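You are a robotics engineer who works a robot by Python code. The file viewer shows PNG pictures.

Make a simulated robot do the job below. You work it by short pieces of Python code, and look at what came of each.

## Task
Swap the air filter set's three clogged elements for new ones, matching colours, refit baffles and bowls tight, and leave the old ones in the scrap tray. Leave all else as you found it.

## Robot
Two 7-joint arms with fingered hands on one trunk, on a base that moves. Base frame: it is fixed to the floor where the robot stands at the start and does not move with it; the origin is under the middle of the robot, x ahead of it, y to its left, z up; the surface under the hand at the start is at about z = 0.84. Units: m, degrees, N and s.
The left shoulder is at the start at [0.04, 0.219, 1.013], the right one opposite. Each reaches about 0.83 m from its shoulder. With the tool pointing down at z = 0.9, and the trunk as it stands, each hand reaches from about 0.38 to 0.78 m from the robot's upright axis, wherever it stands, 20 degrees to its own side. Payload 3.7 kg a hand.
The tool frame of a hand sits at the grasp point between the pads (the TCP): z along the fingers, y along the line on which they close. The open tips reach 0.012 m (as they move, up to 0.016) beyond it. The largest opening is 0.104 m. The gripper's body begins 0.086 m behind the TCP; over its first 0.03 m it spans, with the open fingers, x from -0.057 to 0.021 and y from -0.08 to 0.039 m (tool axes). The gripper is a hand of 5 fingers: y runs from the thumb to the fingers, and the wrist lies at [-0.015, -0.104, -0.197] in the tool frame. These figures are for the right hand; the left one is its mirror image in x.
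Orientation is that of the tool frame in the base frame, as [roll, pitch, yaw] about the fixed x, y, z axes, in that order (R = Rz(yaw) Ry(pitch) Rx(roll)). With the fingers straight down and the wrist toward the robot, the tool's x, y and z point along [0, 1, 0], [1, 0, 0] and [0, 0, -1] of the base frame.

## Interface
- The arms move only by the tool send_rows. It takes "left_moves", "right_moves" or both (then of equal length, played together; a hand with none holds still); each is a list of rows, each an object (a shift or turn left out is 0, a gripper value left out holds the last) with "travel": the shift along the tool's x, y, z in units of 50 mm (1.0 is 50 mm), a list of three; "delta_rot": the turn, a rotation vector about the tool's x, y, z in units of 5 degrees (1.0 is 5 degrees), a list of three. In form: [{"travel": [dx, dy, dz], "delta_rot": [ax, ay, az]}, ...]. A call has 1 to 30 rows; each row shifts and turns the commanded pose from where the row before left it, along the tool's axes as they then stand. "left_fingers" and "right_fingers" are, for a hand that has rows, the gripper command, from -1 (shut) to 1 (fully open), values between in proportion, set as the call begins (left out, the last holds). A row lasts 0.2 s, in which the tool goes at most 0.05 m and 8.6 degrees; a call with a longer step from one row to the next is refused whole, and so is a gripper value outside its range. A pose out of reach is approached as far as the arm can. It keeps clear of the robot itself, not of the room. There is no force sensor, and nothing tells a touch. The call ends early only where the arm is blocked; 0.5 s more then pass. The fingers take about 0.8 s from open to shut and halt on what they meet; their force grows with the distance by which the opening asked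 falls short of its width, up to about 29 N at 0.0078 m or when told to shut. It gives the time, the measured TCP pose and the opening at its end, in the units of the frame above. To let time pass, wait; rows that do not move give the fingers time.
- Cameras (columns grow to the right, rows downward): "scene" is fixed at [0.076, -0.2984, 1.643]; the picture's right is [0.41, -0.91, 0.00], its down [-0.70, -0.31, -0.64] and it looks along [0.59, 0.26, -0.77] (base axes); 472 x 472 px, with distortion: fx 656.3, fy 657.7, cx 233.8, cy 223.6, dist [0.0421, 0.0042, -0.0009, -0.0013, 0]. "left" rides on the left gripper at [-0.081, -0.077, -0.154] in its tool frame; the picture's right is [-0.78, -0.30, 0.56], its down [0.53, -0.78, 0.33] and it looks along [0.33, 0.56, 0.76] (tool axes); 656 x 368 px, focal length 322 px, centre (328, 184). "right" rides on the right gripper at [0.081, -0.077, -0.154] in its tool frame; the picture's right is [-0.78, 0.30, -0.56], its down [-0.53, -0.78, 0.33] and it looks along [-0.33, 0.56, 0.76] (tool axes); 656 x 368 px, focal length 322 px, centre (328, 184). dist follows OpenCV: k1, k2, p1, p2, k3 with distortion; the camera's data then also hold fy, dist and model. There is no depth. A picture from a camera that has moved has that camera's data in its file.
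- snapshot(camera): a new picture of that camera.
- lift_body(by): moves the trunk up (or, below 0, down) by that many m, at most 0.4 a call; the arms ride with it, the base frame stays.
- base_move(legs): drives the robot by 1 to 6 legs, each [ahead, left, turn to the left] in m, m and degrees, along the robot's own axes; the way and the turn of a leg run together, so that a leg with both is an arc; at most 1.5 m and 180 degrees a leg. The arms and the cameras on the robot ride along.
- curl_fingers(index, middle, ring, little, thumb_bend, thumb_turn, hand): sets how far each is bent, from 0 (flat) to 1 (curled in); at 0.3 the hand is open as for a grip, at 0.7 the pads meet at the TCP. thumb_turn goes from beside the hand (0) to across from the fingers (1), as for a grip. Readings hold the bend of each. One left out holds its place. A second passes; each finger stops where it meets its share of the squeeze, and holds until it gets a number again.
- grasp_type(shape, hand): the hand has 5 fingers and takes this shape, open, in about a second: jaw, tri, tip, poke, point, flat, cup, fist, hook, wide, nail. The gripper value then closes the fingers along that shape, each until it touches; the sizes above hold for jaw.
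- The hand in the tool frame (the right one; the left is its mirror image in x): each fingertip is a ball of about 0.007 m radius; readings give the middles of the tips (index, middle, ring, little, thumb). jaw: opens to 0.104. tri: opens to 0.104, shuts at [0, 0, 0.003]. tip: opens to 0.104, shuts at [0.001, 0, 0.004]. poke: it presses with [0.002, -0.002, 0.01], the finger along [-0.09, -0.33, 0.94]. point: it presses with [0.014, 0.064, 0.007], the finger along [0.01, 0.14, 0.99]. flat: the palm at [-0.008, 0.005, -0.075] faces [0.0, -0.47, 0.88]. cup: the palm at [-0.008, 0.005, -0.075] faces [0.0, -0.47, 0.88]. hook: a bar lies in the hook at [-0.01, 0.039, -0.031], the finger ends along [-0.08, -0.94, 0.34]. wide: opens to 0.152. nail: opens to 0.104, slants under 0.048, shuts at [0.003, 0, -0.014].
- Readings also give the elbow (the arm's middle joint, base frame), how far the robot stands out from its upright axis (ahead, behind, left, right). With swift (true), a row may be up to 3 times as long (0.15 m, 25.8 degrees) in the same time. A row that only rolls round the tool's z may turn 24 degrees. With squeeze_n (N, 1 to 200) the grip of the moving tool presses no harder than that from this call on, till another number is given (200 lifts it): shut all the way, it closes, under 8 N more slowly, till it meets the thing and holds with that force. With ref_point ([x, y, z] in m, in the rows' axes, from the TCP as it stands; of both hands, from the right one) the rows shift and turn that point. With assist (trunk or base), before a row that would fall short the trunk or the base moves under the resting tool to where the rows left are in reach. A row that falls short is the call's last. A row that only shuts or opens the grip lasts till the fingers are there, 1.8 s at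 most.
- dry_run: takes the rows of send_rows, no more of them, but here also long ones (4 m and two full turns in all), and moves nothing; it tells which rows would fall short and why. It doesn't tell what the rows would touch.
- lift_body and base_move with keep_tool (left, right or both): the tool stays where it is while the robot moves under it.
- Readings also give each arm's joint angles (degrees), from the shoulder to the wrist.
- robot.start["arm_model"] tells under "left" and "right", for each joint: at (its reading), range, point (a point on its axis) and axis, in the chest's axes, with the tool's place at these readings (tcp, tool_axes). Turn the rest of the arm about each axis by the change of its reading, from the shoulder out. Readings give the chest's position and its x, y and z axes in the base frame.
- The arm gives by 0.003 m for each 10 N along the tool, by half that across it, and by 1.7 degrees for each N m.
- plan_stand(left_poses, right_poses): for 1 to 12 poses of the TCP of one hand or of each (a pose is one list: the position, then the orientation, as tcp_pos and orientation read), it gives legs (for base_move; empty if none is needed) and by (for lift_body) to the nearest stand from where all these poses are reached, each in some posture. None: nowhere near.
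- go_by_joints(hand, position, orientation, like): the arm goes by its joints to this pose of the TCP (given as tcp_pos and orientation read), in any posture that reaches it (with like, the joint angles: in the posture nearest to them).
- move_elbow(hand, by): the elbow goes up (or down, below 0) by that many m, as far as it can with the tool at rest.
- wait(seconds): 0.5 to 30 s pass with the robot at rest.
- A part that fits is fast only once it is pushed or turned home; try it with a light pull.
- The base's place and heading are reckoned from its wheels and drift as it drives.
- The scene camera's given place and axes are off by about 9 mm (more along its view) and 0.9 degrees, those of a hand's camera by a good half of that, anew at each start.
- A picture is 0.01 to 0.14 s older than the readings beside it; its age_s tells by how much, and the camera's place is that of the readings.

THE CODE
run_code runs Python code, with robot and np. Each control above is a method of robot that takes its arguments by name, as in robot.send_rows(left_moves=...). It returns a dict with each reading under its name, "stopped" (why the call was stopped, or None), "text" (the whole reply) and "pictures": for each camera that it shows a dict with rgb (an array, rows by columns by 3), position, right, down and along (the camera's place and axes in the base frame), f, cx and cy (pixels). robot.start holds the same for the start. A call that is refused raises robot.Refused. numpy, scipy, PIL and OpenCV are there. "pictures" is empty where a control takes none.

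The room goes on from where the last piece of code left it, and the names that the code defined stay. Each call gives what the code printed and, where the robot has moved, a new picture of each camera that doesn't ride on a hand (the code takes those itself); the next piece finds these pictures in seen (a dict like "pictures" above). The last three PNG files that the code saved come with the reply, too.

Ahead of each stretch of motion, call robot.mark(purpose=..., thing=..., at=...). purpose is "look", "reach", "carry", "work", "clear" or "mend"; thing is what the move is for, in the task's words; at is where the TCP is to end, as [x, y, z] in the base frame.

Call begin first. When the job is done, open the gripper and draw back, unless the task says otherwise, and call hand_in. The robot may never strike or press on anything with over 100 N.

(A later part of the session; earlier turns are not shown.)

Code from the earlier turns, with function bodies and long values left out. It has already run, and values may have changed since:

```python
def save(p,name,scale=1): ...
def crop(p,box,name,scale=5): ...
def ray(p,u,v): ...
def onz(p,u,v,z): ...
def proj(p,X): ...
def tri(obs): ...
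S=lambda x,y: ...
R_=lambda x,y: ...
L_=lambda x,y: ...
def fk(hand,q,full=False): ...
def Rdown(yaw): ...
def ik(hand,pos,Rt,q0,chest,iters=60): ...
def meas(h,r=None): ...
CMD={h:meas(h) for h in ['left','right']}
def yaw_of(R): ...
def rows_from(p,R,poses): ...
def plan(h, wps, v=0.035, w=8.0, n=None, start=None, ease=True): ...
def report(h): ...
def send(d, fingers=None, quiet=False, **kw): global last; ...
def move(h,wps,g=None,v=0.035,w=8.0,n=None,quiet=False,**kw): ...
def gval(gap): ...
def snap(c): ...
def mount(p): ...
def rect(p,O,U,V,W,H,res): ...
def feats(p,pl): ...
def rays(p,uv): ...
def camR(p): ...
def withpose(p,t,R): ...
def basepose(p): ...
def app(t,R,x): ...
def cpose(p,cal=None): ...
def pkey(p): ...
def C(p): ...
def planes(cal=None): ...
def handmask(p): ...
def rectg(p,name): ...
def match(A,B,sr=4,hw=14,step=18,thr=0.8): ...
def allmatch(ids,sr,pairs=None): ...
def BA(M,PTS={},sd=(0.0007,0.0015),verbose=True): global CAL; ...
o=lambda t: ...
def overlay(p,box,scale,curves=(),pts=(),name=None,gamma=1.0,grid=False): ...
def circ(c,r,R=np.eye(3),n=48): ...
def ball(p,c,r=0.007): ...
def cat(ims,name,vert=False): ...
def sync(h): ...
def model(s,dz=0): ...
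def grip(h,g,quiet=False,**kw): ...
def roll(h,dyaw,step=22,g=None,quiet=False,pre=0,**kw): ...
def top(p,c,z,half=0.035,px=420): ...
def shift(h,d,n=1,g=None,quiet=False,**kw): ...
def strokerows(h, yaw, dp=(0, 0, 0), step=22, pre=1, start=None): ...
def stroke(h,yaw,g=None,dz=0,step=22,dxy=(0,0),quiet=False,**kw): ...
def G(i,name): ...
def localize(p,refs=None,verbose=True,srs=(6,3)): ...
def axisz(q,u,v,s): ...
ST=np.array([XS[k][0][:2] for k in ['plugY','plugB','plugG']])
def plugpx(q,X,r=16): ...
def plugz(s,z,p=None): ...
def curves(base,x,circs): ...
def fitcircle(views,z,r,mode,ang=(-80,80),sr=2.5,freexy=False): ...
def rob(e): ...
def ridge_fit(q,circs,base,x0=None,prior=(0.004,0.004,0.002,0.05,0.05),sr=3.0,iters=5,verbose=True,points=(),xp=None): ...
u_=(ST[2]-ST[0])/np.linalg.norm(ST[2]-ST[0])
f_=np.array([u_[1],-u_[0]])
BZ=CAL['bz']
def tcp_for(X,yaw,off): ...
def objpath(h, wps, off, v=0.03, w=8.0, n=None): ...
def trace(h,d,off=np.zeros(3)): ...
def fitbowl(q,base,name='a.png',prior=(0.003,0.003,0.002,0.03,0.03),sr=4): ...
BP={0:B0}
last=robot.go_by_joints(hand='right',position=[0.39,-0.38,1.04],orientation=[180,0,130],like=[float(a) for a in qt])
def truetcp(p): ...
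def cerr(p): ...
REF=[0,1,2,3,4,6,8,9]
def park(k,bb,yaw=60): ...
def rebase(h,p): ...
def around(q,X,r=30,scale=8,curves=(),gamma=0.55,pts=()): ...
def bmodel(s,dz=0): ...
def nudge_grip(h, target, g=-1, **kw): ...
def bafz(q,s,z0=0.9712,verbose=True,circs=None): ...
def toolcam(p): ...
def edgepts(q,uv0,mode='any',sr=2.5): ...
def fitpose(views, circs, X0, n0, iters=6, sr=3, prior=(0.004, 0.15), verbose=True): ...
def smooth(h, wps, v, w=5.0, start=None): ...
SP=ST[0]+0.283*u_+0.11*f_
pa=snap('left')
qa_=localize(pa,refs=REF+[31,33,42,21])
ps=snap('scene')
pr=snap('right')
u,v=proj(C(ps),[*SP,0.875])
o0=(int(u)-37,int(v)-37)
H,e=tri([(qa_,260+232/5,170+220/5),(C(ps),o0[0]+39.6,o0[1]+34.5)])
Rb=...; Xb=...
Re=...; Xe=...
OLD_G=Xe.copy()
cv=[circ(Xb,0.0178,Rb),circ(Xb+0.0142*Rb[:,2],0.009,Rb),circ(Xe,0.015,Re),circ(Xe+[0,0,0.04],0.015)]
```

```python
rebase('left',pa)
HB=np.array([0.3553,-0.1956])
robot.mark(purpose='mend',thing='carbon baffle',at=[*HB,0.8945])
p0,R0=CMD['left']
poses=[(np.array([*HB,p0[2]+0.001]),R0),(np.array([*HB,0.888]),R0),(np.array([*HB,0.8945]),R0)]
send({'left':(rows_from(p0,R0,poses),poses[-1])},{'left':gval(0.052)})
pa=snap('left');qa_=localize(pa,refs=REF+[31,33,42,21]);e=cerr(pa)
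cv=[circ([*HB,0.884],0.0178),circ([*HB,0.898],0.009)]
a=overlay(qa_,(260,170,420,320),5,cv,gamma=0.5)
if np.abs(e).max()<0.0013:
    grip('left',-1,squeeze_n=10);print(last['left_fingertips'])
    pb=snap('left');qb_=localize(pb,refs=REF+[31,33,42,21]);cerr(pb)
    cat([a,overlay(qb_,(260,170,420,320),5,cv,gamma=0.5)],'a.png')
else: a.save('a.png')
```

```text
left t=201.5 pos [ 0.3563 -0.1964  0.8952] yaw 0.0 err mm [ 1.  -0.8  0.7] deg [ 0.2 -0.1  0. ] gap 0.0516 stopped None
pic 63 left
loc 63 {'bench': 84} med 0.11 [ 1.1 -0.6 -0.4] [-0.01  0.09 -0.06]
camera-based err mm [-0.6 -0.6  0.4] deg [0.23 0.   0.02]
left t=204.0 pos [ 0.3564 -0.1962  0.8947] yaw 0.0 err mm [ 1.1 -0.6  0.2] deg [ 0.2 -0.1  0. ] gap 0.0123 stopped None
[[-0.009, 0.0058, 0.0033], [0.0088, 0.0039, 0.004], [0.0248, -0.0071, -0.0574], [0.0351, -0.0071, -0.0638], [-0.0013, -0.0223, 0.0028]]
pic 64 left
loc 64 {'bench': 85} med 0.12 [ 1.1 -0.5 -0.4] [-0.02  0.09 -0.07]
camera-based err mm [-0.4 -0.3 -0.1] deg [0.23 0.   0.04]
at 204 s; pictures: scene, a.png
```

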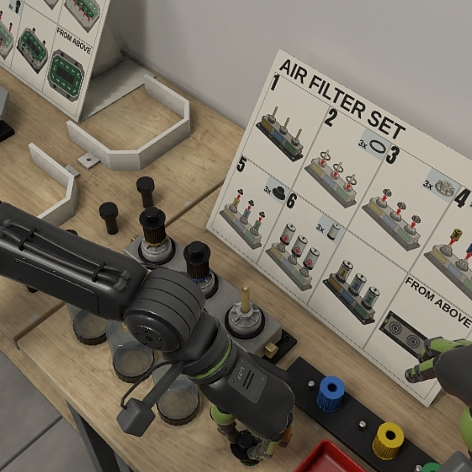

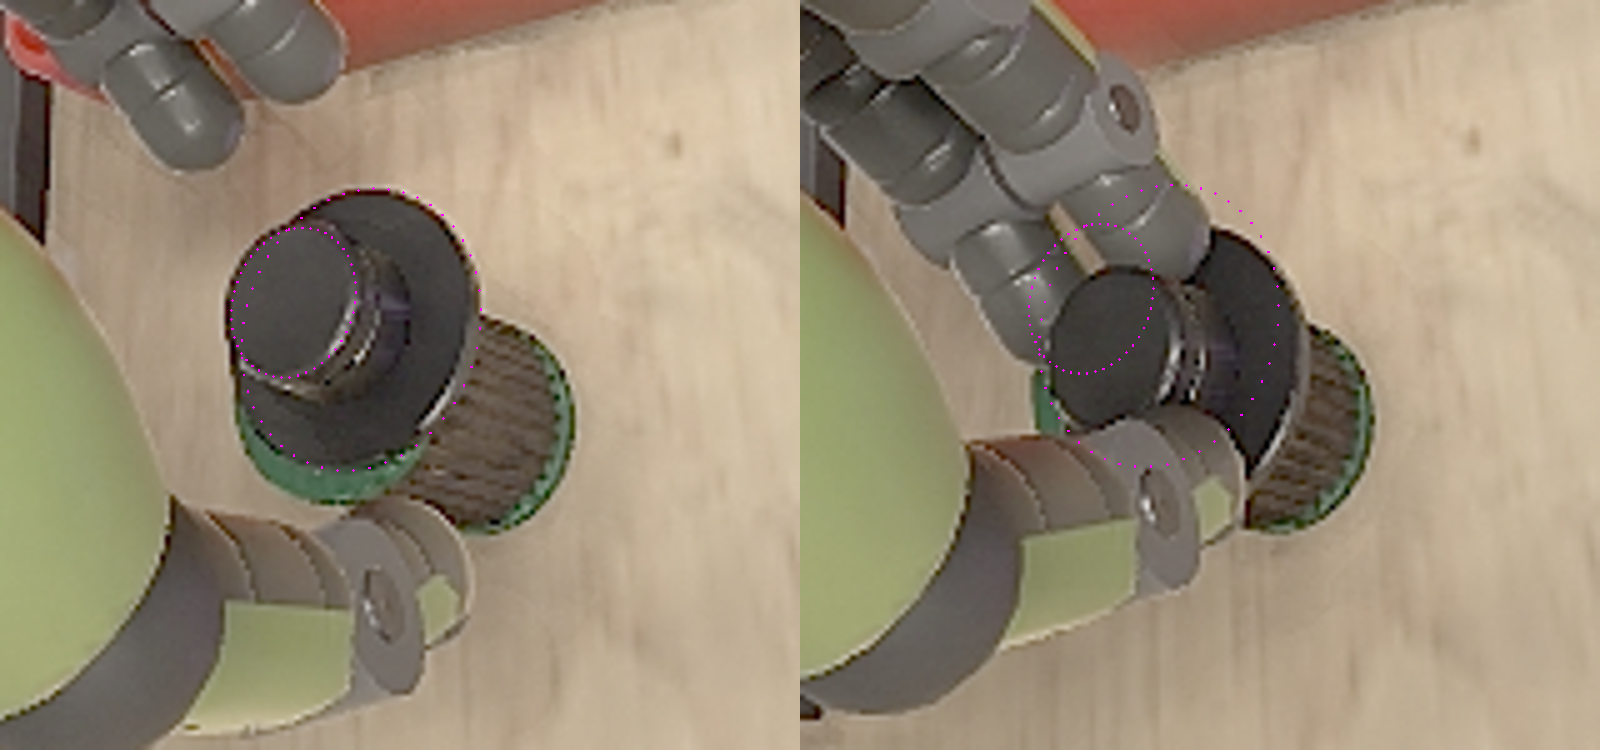

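```python
q21=C(21);q22=C(22)
NEW={}
for nm,obs in dict(blue=[(q21,502/2,288/2),(q22,797/2.4,928/2.4),(C(2),120+570/5,170+328/5),(C(33),200+448/3.5,120+67/3.5)],yellow=[(q21,510/2,446/2),(q22,937/2.4,1043/2.4),(C(2),120+826/5,170+622/5)]).items():
    NEW[nm],e=tri(obs);print(nm,NEW[nm],e)
NEW['green']=onz(q21,507/2,578/2,NEW['blue'][2]);print(NEW['green'])
TR=lambda u,f:ST[0]+u*u_+f*f_
print(TR(0.40,0.09),TR(0.44,0.09))
for y in [130,150,170]:
    d=plan('right',[([*OLD_G[:2],0.93],y),([*OLD_G[:2],0.872],y),([*OLD_G[:2],0.93],y),([*TR(0.41,0.09),0.93],y),([*TR(0.41,0.09),0.876],y),([*NEW['green'][:2],0.93],y),([*NEW['green'][:2],0.88],y),([*NEW['green'][:2],0.95],y),([*ST[2],1.02],y),([*ST[2],0.96],y)],v=0.045)
    print(y,len(d[0]),robot.dry_run(right_moves=d[0][:30])['text'].split('\n')[0])
```

```text
blue [ 0.4615 -0.2599  0.892 ] [0.0003, 0.0005, 0.0005, 0.0004]
yellow [ 0.4313 -0.3419  0.8913] [0.0003, 0.0004, 0.0001]
[ 0.404  -0.3994  0.892 ]
[ 0.3379 -0.3086] [ 0.3241 -0.3462]
130 35 every row is in reach
150 35 every row is in reach
170 35 every row is in reach
at 204 s; pictures: scene
```

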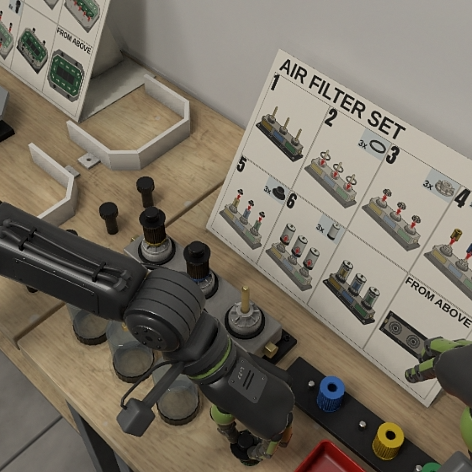

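```python
def pad(d,n,front=0): return ([{'travel':[0,0,0]}]*front+d[0]+[{'travel':[0,0,0]}]*(n-front-len(d[0])),d[1])
def both(dl,dr,lagl=0,lagr=0,fingers=None,**kw):
    n=max(len(dl[0])+lagl,len(dr[0])+lagr)
    return send({'left':pad(dl,n,lagl),'right':pad(dr,n,lagr)},fingers,**kw)
robot.mark(purpose='reach',thing='old green element',at=[*OLD_G[:2],0.92])
last=robot.grasp_type(shape='tri',hand='right');print(last['right_fingertips'])
p0=CMD['left'][0];WAIT=np.array([0.50,0.045,1.04])
dl=plan('left',[(p0+[0,0,0.03],0),([0.37,-0.17,0.98],2),([0.43,-0.07,1.03],6),(WAIT,10)],v=0.035)
dr=plan('right',[([0.375,-0.29,0.99],130),([*(OLD_G[:2]+[0,-0.004]),0.935],130),([*OLD_G[:2],0.915],130)],v=0.035)
print(len(dl[0]),len(dr[0]))
both(dl,dr,lagr=5,fingers={'right':gval(0.05)})
pl=snap('left');ql=localize(pl);cerr(pl)
pr=snap('right');qr=localize(pr,refs=REF+[21,31,33,42]);cerr(pr);ps=snap('scene')
print(last['left_fingertips'],last['right_fingertips'])
overlay(ql,(260,170,420,320),5,gamma=0.5,name='a.png')
overlay(qr,(100,0,560,368),2.5,[circ(OLD_G,0.015),circ(OLD_G+[0,0,0.04],0.015)],name='b.png');
```

```text
[[0.0078, 0.0581, 0.0025], [-0.0091, 0.0588, 0.004], [-0.0247, -0.0068, -0.0518], [-0.0359, -0.0084, -0.0548], [-0.0005, -0.0583, 0.0015]]
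11 7
left t=207.9 pos [0.4999 0.0456 1.0406] yaw 10.3 err mm [-0.1  0.6  0.6] deg [ 0.04 -0.2   0.3 ] gap 0.0078 stopped None
right t=207.9 pos [ 0.3611 -0.1903  0.9157] yaw 130.2 err mm [-0.8  1.7  0.7] deg [ 0.  -0.   0.2] gap 0.0493 stopped None
pic 65 left
loc 65 {'board': 397, 'bench': 161} med 0.07 [0.8 0.6 1. ] [ 0.01 -0.    0.04]
camera-based err mm [-0.1  0.7 -0.7] deg [ 0.04 -0.22  0.26]
pic 66 right
loc 66 {'board': 509, 'bench': 253} med 0.11 [0.2 0.6 0.5] [-0.04  0.02  0.04]
camera-based err mm [-0.5  1.   0.2] deg [-0.01  0.    0.14]
pic 67 scene
[[-0.0083, 0.0043, 0.0026], [0.0085, 0.0024, 0.0043], [0.0258, -0.0046, -0.0648], [0.0371, -0.0066, -0.0715], [-0.0003, -0.0225, 0.0033]] [[0.0091, 0.0324, 0.0042], [-0.009, 0.0321, 0.0038], [-0.0245, -0.007, -0.055], [-0.037, -0.0083, -0.0628], [0.0005, -0.0327, 0.0029]]
at 208 s; pictures: scene, a.png, b.png
```

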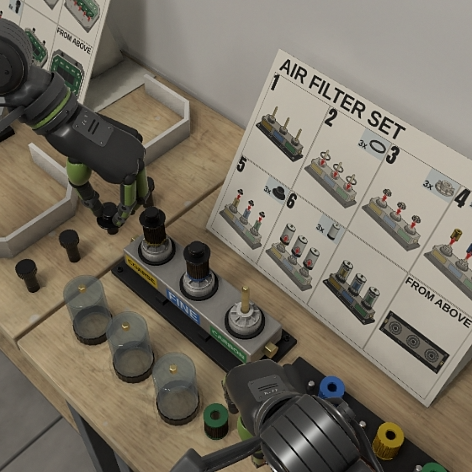

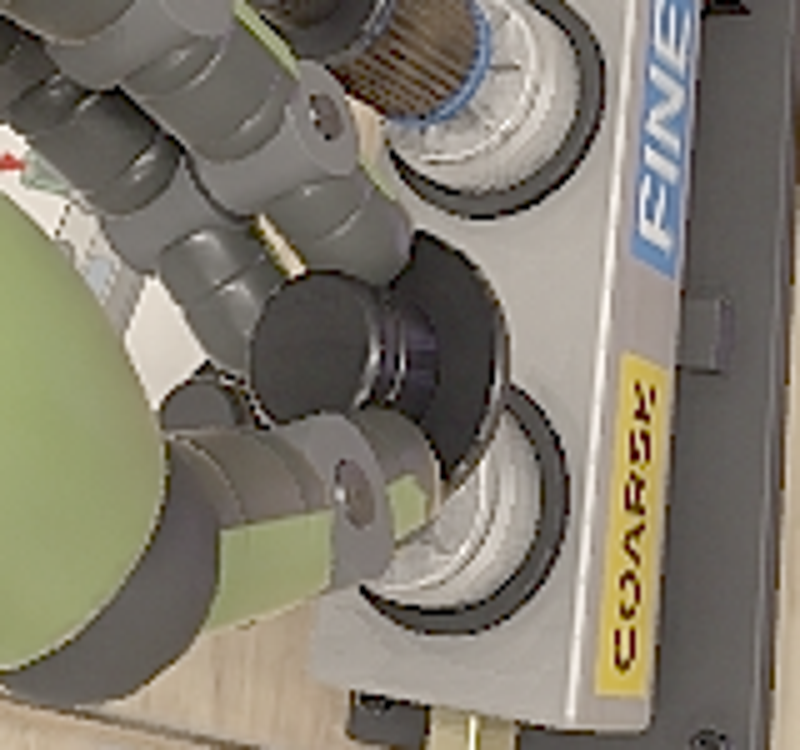

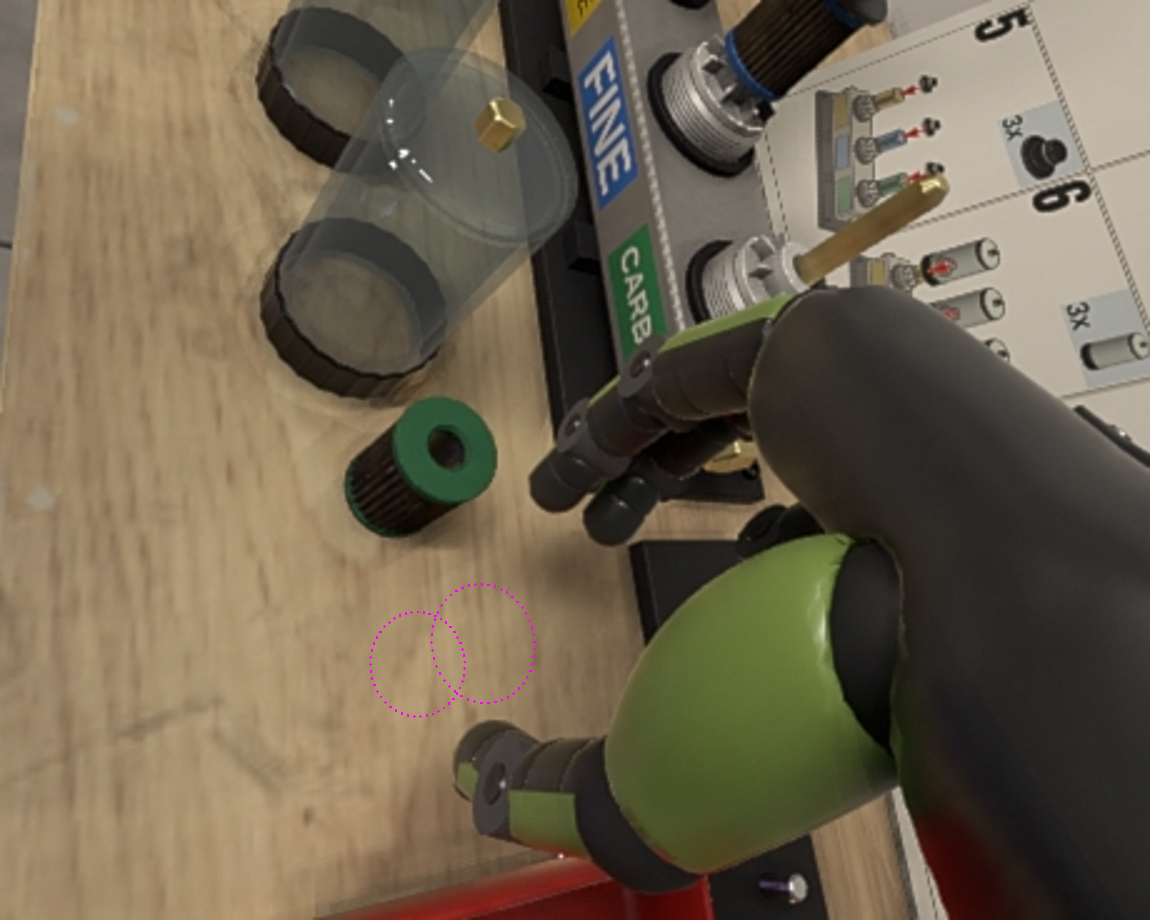

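```python
T_,e=tri([(qr,100+446/2.5,448/2.5),(C(ps),216,413.5)]);print(T_,e)
Xe,Re=fitpose([(qr,None),(C(ps),None)],[(0,0.015,'any'),(0,0.0052,'up')],T_,[0,0,1],prior=(0.003,0.02),sr=2.5)
print('bowl',fitbowl(qr,BP[2]*[1,1,0]+[0,0,BZ],name=None)[0],BP[2])
OLD_G=np.array([*Xe[:2],BZ])
around(qr,Xe,60,7,[circ(Xe,0.015),circ(OLD_G,0.015),circ(Xe,0.0052),circ([*BP[2][:2],BZ],0.027)],gamma=0.8).save('a.png')
d=plan('right',[([*OLD_G[:2],0.905],104),([*OLD_G[:2],0.873],103)],v=0.03)
print(robot.dry_run(right_moves=d[0])['text'])
qq=toolcam(pr);T=np.array(pr['tips'])
overlay(qq,(300,160,380,230),10,[ball(qq,x-[0,0,dz],0.0064) for x in T[:2] for dz in [0.0025]],pts=list(T[:2]),gamma=0.6,name='b.png');
```

```text
[ 0.3814 -0.1378  0.8707] [0.0002, 0.0002]
centre [ 0.3752 -0.1405  0.8808] axis [-0.0427 -0.006   0.9991] tilt 2.5
fit mm [-0.1 -0.4 -1.7] tilt [ 0.61 -0.99] med px [0.2, 0.41]
bowl [ 0.383  -0.0833  0.8408] [ 0.3831 -0.0829  0.8407]
every row is in reach
right fingertips at the last pose, as now bent (base frame): [[0.404, -0.125, 0.869], [0.408, -0.142, 0.869], [0.374, -0.167, 0.928], [0.376, -0.178, 0.935], [0.343, -0.148, 0.87]]
at 208 s; pictures: scene, a.png, b.png
```

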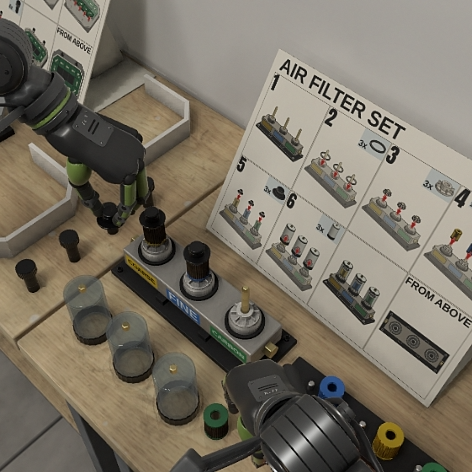

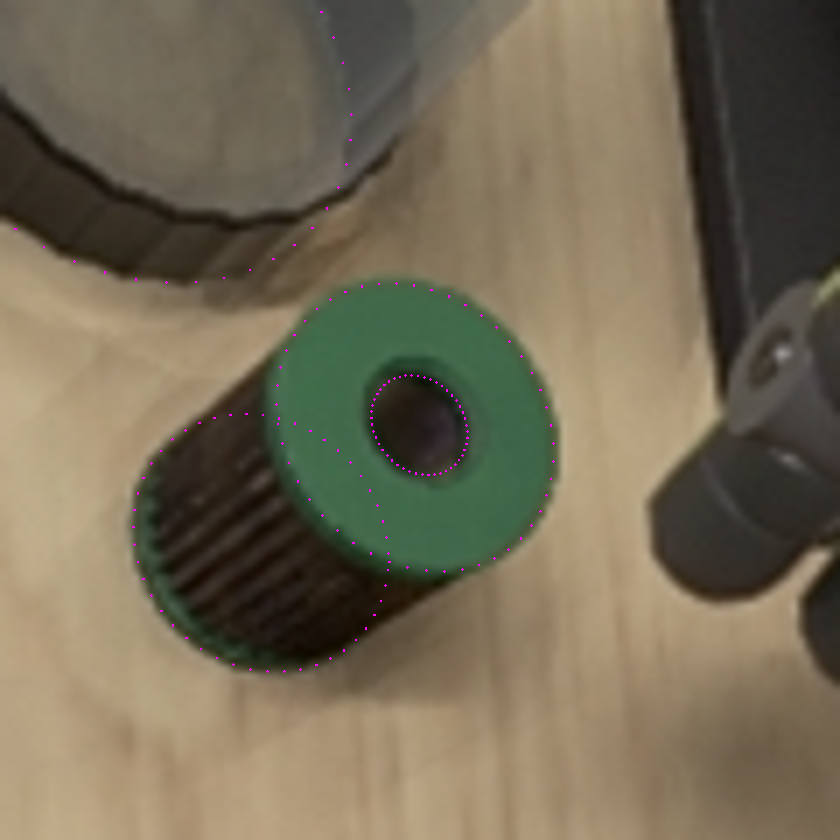

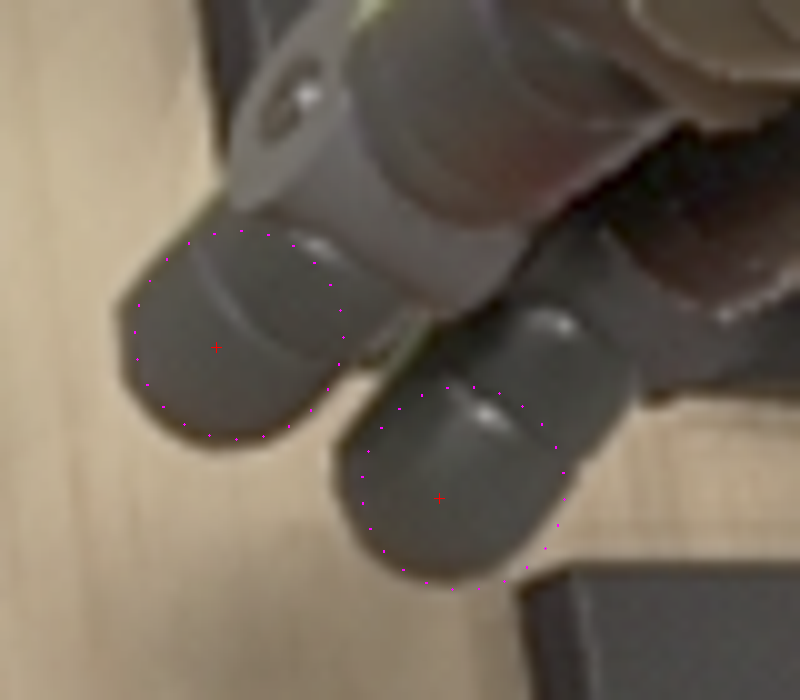

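```python
OLD_G=np.array([0.3745,-0.141,BZ]);rebase('right',pr)
robot.mark(purpose='reach',thing='old green element',at=[*OLD_G[:2],0.873])
move('right',[([0.371,-0.153,0.913],110),([*OLD_G[:2],0.9],104),([*OLD_G[:2],0.873],103)],v=0.02)
pr=snap('right');qr=localize(pr,refs=REF+[21,31,33,42]);e=cerr(pr)
a=overlay(qr,(220,130,420,330),4,[circ(OLD_G,0.015),circ(OLD_G+[0,0,0.04],0.015)],gamma=0.7)
grip('right',-1,squeeze_n=10);print(last['right_fingertips'])
pb=snap('right');qb_=localize(pb,refs=REF+[21,31,33,42]);cerr(pb)
cat([a,overlay(qb_,(220,130,420,330),4,[circ(OLD_G,0.015),circ(OLD_G+[0,0,0.04],0.015)],gamma=0.7)],'a.png');
```

```text
right t=209.7 pos [ 0.3741 -0.1417  0.8733] yaw 102.9 err mm [-0.4 -0.7  0.3] deg [ 0.02 -0.1  -0.1 ] gap 0.0493 stopped None
pic 68 right
loc 68 {'board': 348, 'bench': 130} med 0.12 [ 0.4 -0.3  1. ] [ 0.08 -0.09 -0.17]
camera-based err mm [ 0.7 -0.7 -0.2] deg [ 0.01 -0.06  0.11]
right t=211.2 pos [ 0.3741 -0.1418  0.8731] yaw 103.0 err mm [-0.4 -0.8  0.1] deg [0. 0. 0.] gap 0.0261 stopped None
[[0.0086, 0.0185, 0.0045], [-0.0078, 0.0189, 0.003], [-0.0253, -0.0079, -0.0569], [-0.0364, -0.007, -0.0632], [-0.0004, -0.0208, 0.0022]]
pic 69 right
loc 69 {'board': 345, 'bench': 147} med 0.12 [ 0.1 -0.4  1.1] [ 0.01 -0.01  0.02]
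camera-based err mm [ 0.6 -0.7 -0.5] deg [ 0.02 -0.01 -0.  ]
at 211 s; pictures: scene, a.png
```

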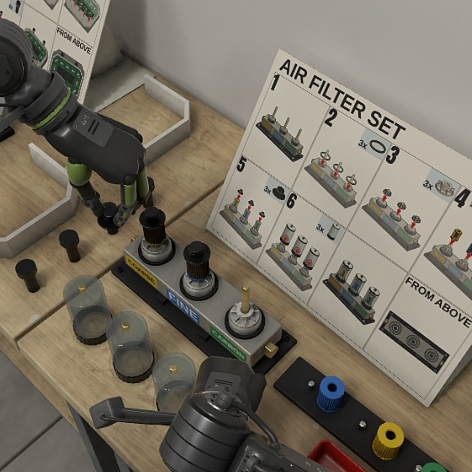

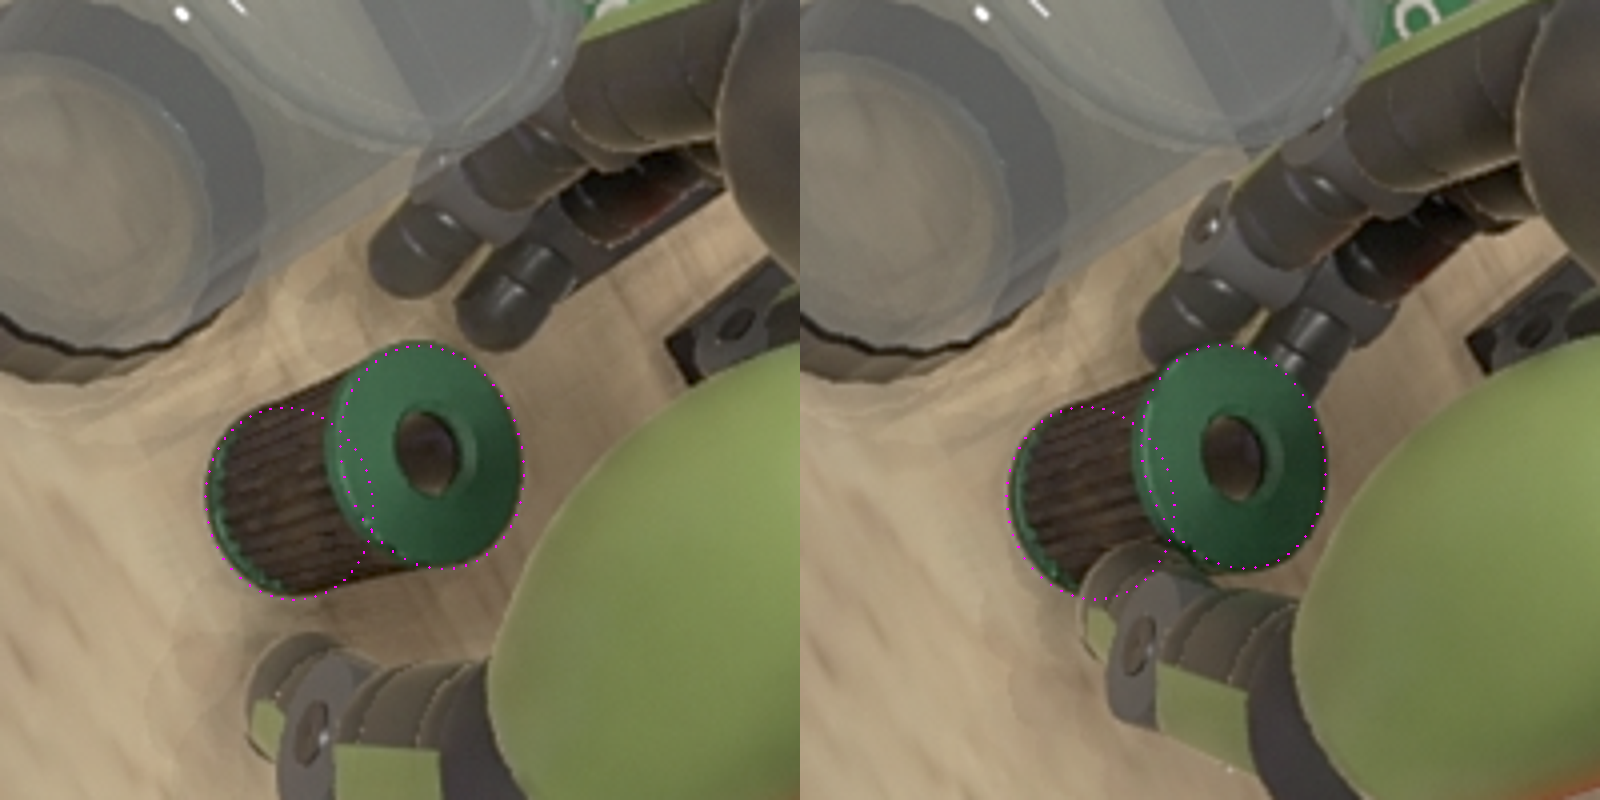

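```python
T0=TR(0.465,0.10);print(T0)
robot.mark(purpose='carry',thing='old green element',at=[*T0,0.876])
move('right',[([0.373,-0.148,0.9],105),([0.355,-0.22,0.928],114),([*(T0+[0.004,0.02]),0.922],128),([*T0,0.89],130),([*T0,0.876],130)],v=0.03)
pr=snap('right');qr=localize(pr,refs=REF+[21,31,33,42]);e=cerr(pr)
save(pr,'a.png',2)
```

```text
[ 0.3061 -0.3662]
right t=213.7 pos [ 0.3056 -0.3657  0.8753] yaw 129.9 err mm [-0.5  0.5 -0.7] deg [ 0.21 -0.09 -0.1 ] gap 0.0248 stopped None
pic 70 right
loc 70 {'board': 238, 'bench': 112} med 0.11 [1.2 0.2 1. ] [-0.02 -0.02 -0.03]
camera-based err mm [ 0.9 -0.1 -0.9] deg [ 0.18 -0.06 -0.08]
at 214 s; pictures: scene, a.png
```

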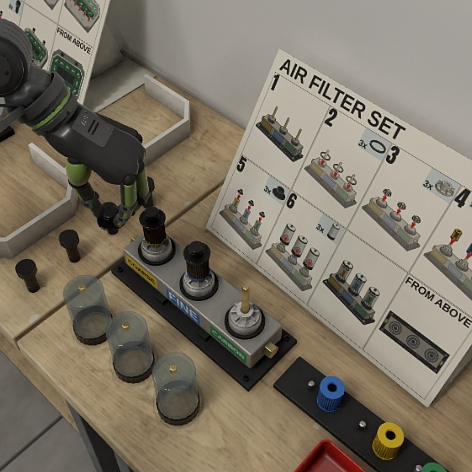

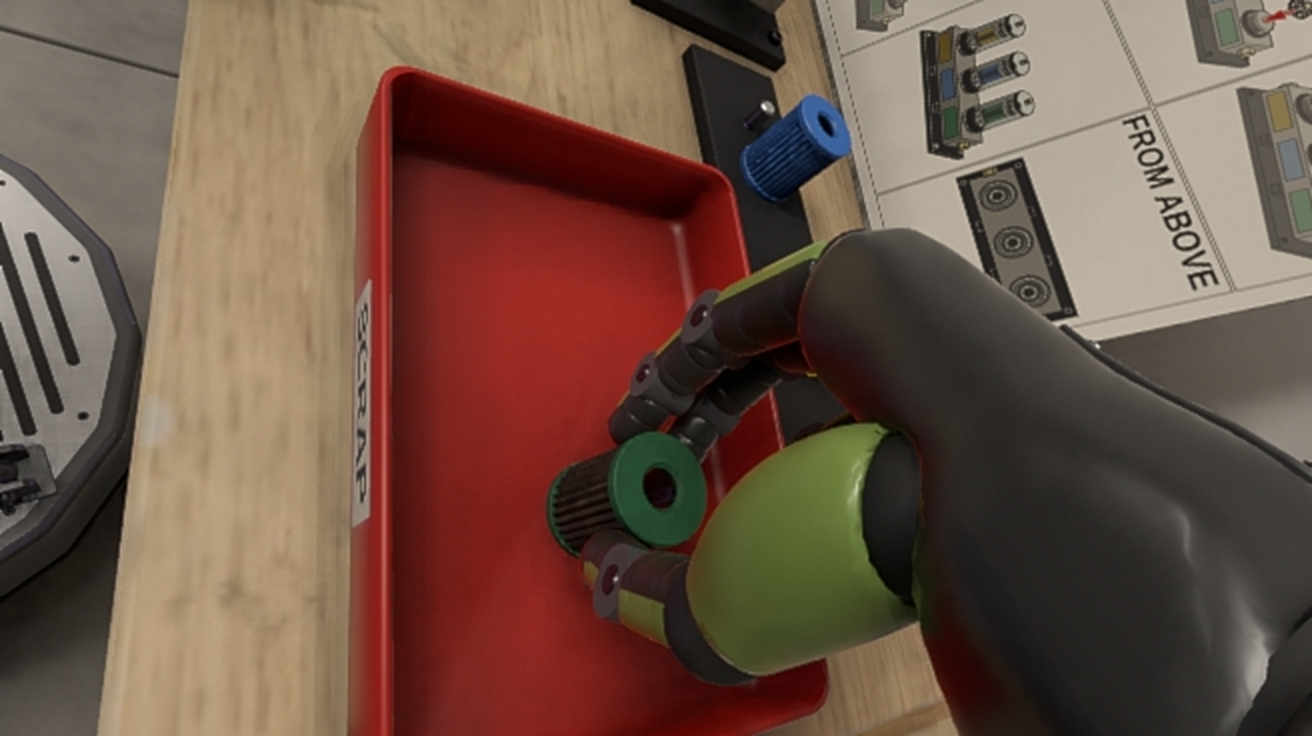

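```python
robot.mark(purpose='clear',thing='old green element',at=list(CMD['right'][0]))
grip('right',gval(0.048),quiet=True)
G_=NEW['green'][:2]
robot.mark(purpose='reach',thing='new green element',at=[*G_,0.882])
move('right',[([*(T0+[0.001,0]),0.903],130),([0.355,-0.383,0.922],130),([*(G_-[0.002,0]),0.91],130),([*G_,0.882],130)],v=0.025)
pr=snap('right');qr=localize(pr,refs=REF+[21,31,33,42]);e=cerr(pr)
def fitel(q,base,prior=(0.003,0.003,0.0005,0.005,0.005),sr=4,verbose=True,foot=(-70,70),topang=(60,300)):
    ELC=[(0.0,0.015,'any',foot),(0.040,0.015,'any',topang),(0.040,0.0062,'any',(0,360))]
    x=ridge_fit(q,ELC,base,prior=prior,sr=sr,verbose=verbose);return np.array(base)+x[:3],x,curves(base,x,ELC)
Xg,x,cv=fitel(qr,[*G_,0.852]);print(Xg)
overlay(qr,(220,130,420,330),4.5,cv,gamma=0.7,name='a.png');
```

```text
right t=217.1 pos [ 0.4046 -0.4015  0.8817] yaw 129.9 err mm [ 0.6 -2.1 -0.3] deg [ 0.29  0.12 -0.1 ] gap 0.0479 stopped None
pic 71 right
loc 71 {'board': 96, 'bench': 5} med 0.11 [-1.  -0.3  0.6] [-0.14  0.   -0.07]
camera-based err mm [ 0.3 -1.8 -1.3] deg [ 0.14  0.16 -0.12]
fit mm [ 1.3  0.  -0. ] tilt [-0.06 -0.08] med px [0.21, 0.3, 1.6]
[ 0.4053 -0.3994  0.852 ]
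at 217 s; pictures: scene, a.png
```

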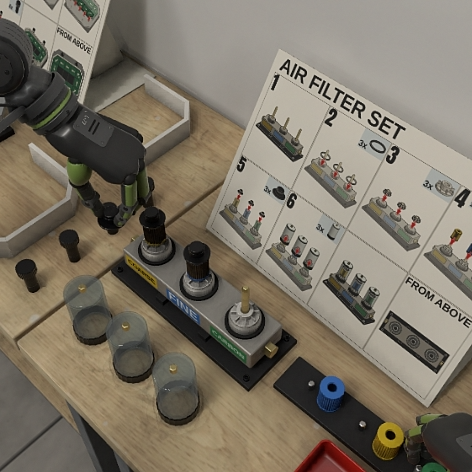

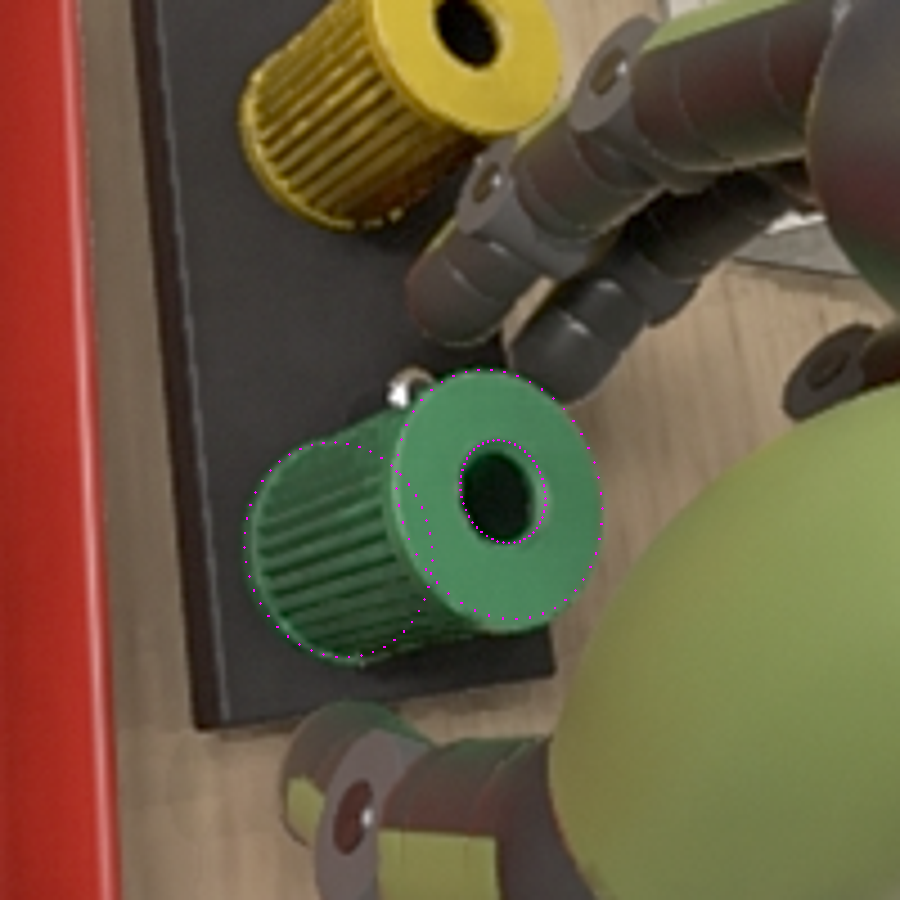

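```python
rebase('right',pr)
nudge_grip('right',[0.4057,-0.3993,0.882],squeeze_n=10);print(last['right_fingertips'])
pb=snap('right');qb_=localize(pb,refs=REF+[21,31,33,42]);cerr(pb)
Xg,x,cv=fitel(qb_,[0.4053,-0.3996,0.852],foot=(-70,20));a=overlay(qb_,(220,130,420,330),4,cv,gamma=0.7)
p0=CMD['right'][0]
robot.mark(purpose='carry',thing='new green element',at=[*ST[2],0.96])
move('right',[(p0+[0,0,0.012],130),(p0+[0,0,0.04],130),([0.425,-0.34,0.985],130),([0.48,-0.19,1.024],130),([*ST[2],1.017],130)],v=0.032)
pr=snap('right');qr=localize(pr,refs=REF+[21,31,33,42]);e=cerr(pr);ps=snap('scene');print(last['right_fingertips'])
cat([a,overlay(qr,(220,130,420,330),4,gamma=0.7)],'a.png')
around(C(ps),[*ST[2],0.98],45,10,gamma=0.8).save('b.png')
```

```text
right t=218.6 pos [ 0.4057 -0.3975  0.8837] yaw 129.9 err mm [0.  1.8 1.7] deg [ 0.36  0.04 -0.1 ] gap 0.0242 stopped None
[[0.0091, 0.016, 0.0046], [-0.0086, 0.0178, 0.0049], [-0.0256, -0.0072, -0.0559], [-0.0375, -0.0084, -0.0633], [-0.0002, -0.0206, 0.0029]]
pic 72 right
loc 72 {'board': 110, 'bench': 12} med 0.11 [-0.5  1.   1.3] [-0.1   0.07 -0.15]
camera-based err mm [0.4 0.8 0.2] deg [ 0.18  0.   -0.07]
fit mm [ 0.8 -0.  -0.1] tilt [0.06 0.  ] med px [0.2, 0.41, 1.58]
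right t=221.6 pos [ 0.5009 -0.1241  1.0174] yaw 129.8 err mm [-0.2  1.3  0.4] deg [ 0.01  0.14 -0.2 ] gap 0.0232 stopped None
pic 73 right
loc 73 {'board': 30, 'bench': 71} med 0.15 [-0.1  0.3  0.7] [ 0.11  0.03 -0.02]
camera-based err mm [ 0.3  1.4 -0.2] deg [ 0.07  0.07 -0.12]
pic 74 scene
[[0.0078, 0.0155, 0.0033], [-0.0086, 0.0178, 0.0049], [-0.0255, -0.0044, -0.0649], [-0.0373, -0.0045, -0.0698], [-0.0005, -0.0202, 0.003]]
at 222 s; pictures: scene, a.png, b.png
```

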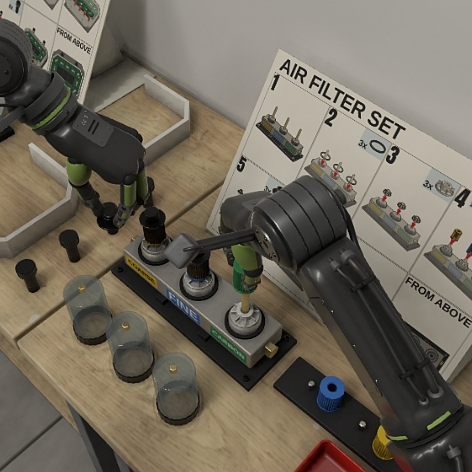

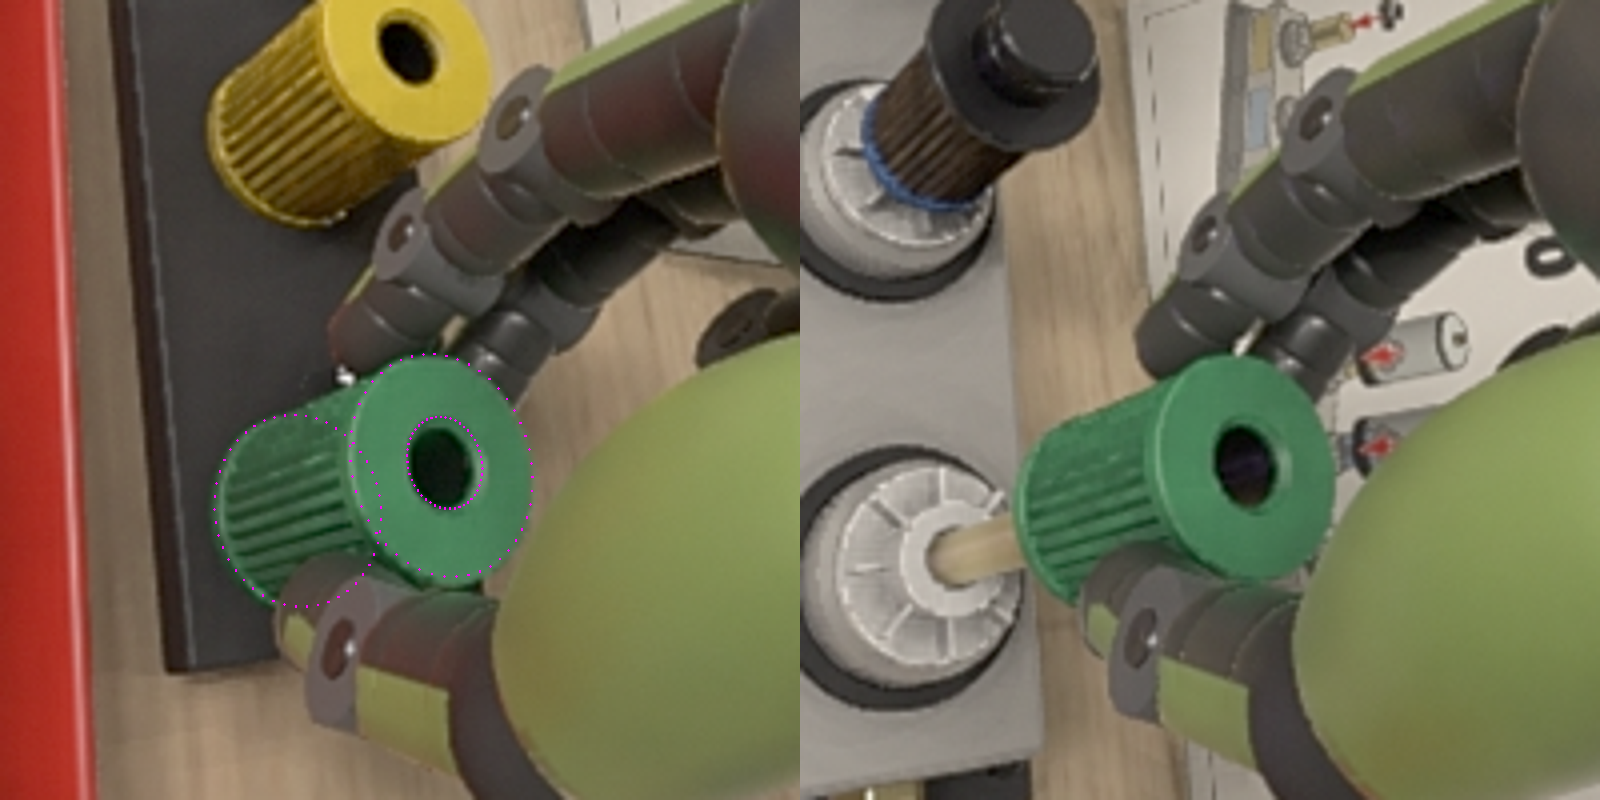

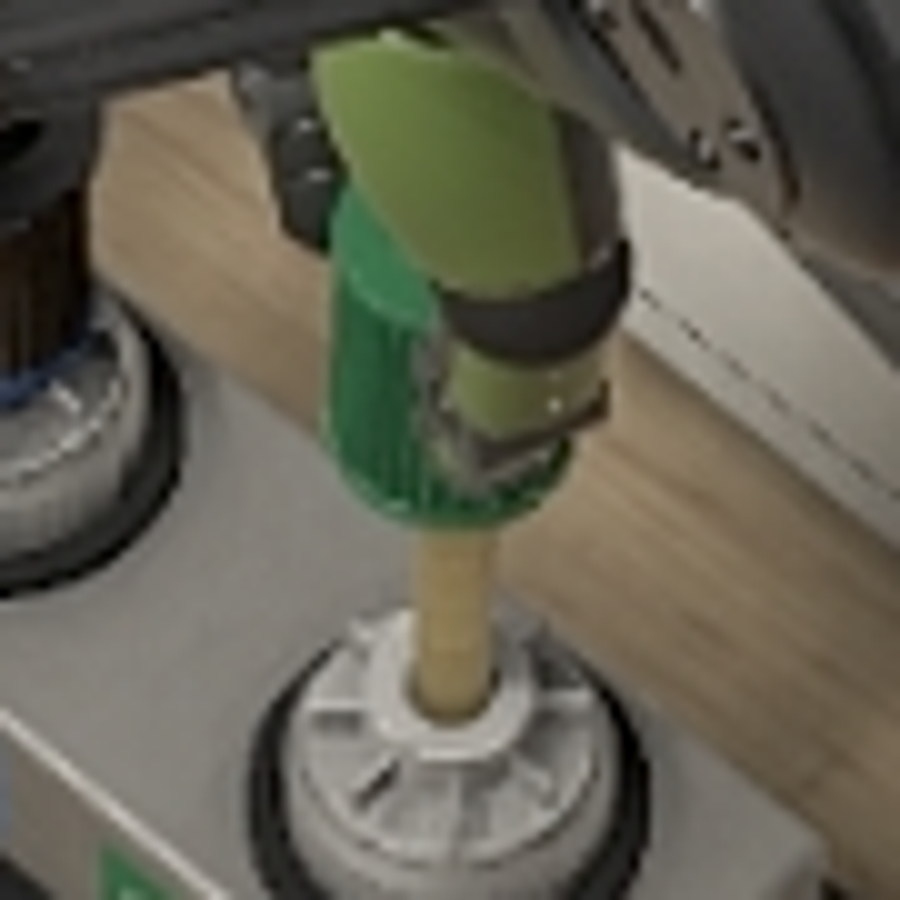

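```python
def seatfit(q,s,verbose=True,ang=(-100,100)):
    x=ridge_fit(q,[(0.0,0.027,'up',ang)],[*s,0.9003],prior=(0.003,0.003,0.0003,1e-4,1e-4),sr=3,verbose=False)
    if verbose: print('seat offset mm',(x[:3]*1000).round(1))
    return x[:2]
so=seatfit(qr,ST[2]);seatfit(C(ps),ST[2],ang=(-110,110))
zb=truetcp(pr)[0][2]-0.0302
Xg,x,cv=fitel(qr,[*ST[2],zb],prior=(0.003,0.003,0.0005,0.03,0.03),foot=(-70,20));print(Xg,Xg[:2]-ST[2])
Xs=ridge_fit(C(ps),[(0,0.015,'any',(-90,80))],[*ST[2],zb],prior=(0.003,0.003,0.0003,1e-4,1e-4),sr=2)
cat([overlay(qr,(220,130,420,330),4.5,cv+[circ([*ST[2],0.9003],0.027),circ([*ST[2],0.9295],0.0046)],gamma=0.7),around(C(ps),[*ST[2],0.98],45,10,cv,gamma=0.8)],'a.png');
```

```text
seat offset mm [ 0.2 -0.5 -0. ]
seat offset mm [-0.4 -0.7 -0. ]
fit mm [ 2.2  0.1 -0. ] tilt [ 0.47 -1.22] med px [0.24, 0.8, 1.2]
[ 0.5034 -0.1253  0.9866] [0.0022 0.0001]
fit mm [ 0.2 -0.   0. ] tilt [ 0. -0.] med px [0.21]
at 222 s; pictures: a.png
```

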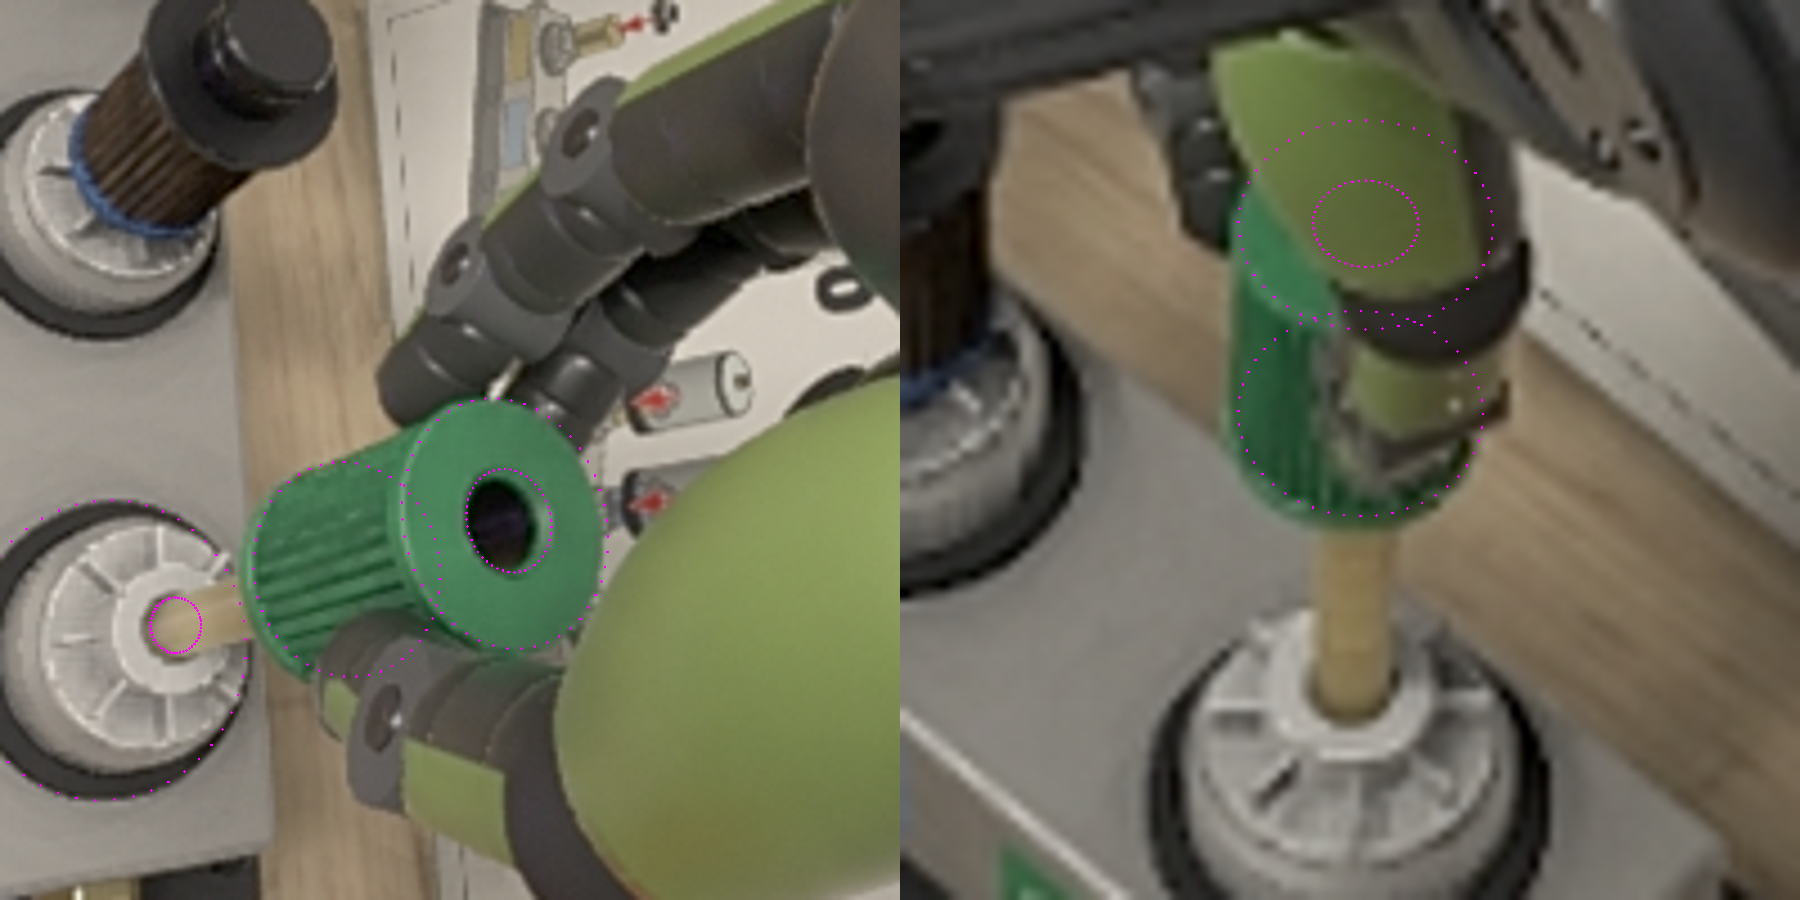

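```python
def chroma(q,col):
    a=np.asarray(q['rgb']).astype(np.float32);r,g,b=a[...,0],a[...,1],a[...,2]
    s={'green':g-r,'blue':b-r,'yellow':(r+g)/2-1.6*b}[col]
    s=np.clip(s/(a.mean(2)+25),-0.05,{'green':0.3,'blue':0.45,'yellow':0.45}[col])
    im=np.clip((np.exp((s+0.05)*4.5)*24-12),0,255)
    q2=dict(q);q2['rgb']=np.dstack([im]*3).astype(np.uint8);return q2
def fitel(q,base,col,prior=(0.003,0.003,0.0005,0.03,0.03),sr=4,verbose=True,foot=(-85,15),topang=(-235,-95)):
    ELC=[(0.0005,0.015,'down',foot),(0.0395,0.015,'down',topang)]
    x=ridge_fit(chroma(q,col),ELC,base,prior=prior,sr=sr,verbose=verbose);return np.array(base)+x[:3],x,curves(base,x,ELC)
print('check on rack:');fitel(C(71),[0.4053,-0.3998,0.852],'green',foot=(-85,85),topang=(95,265));fitel(C(72),[0.4053,-0.3998,0.852],'green')
Xg,x,cv=fitel(qr,[*ST[2],zb],'green');print(Xg[:2]-ST[2])
Xs=ridge_fit(chroma(C(ps),'green'),[(0.0005,0.015,'down',(-90,70))],[*ST[2],zb],prior=(0.003,0.003,0.0003,1e-4,1e-4),sr=2)
cat([overlay(chroma(qr,'green'),(220,130,420,330),4.5,cv),around(C(ps),[*ST[2],0.98],45,10,cv,gamma=0.8)],'a.png');
```

```text
check on rack:
fit mm [-2.   0.5  0.4] tilt [1.35 3.7 ] med px [0.21, 0.33]
fit mm [-1.1  0.7  0.5] tilt [0.56 4.13] med px [0.27, 0.3]
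fit mm [-1.3 -0.   0.5] tilt [-0.53  4.41] med px [0.17, 0.37]
[-0.0013 -0.    ]
fit mm [-0.7  0.5 -0. ] tilt [-0.  0.] med px [0.2]
at 222 s; pictures: a.png
```

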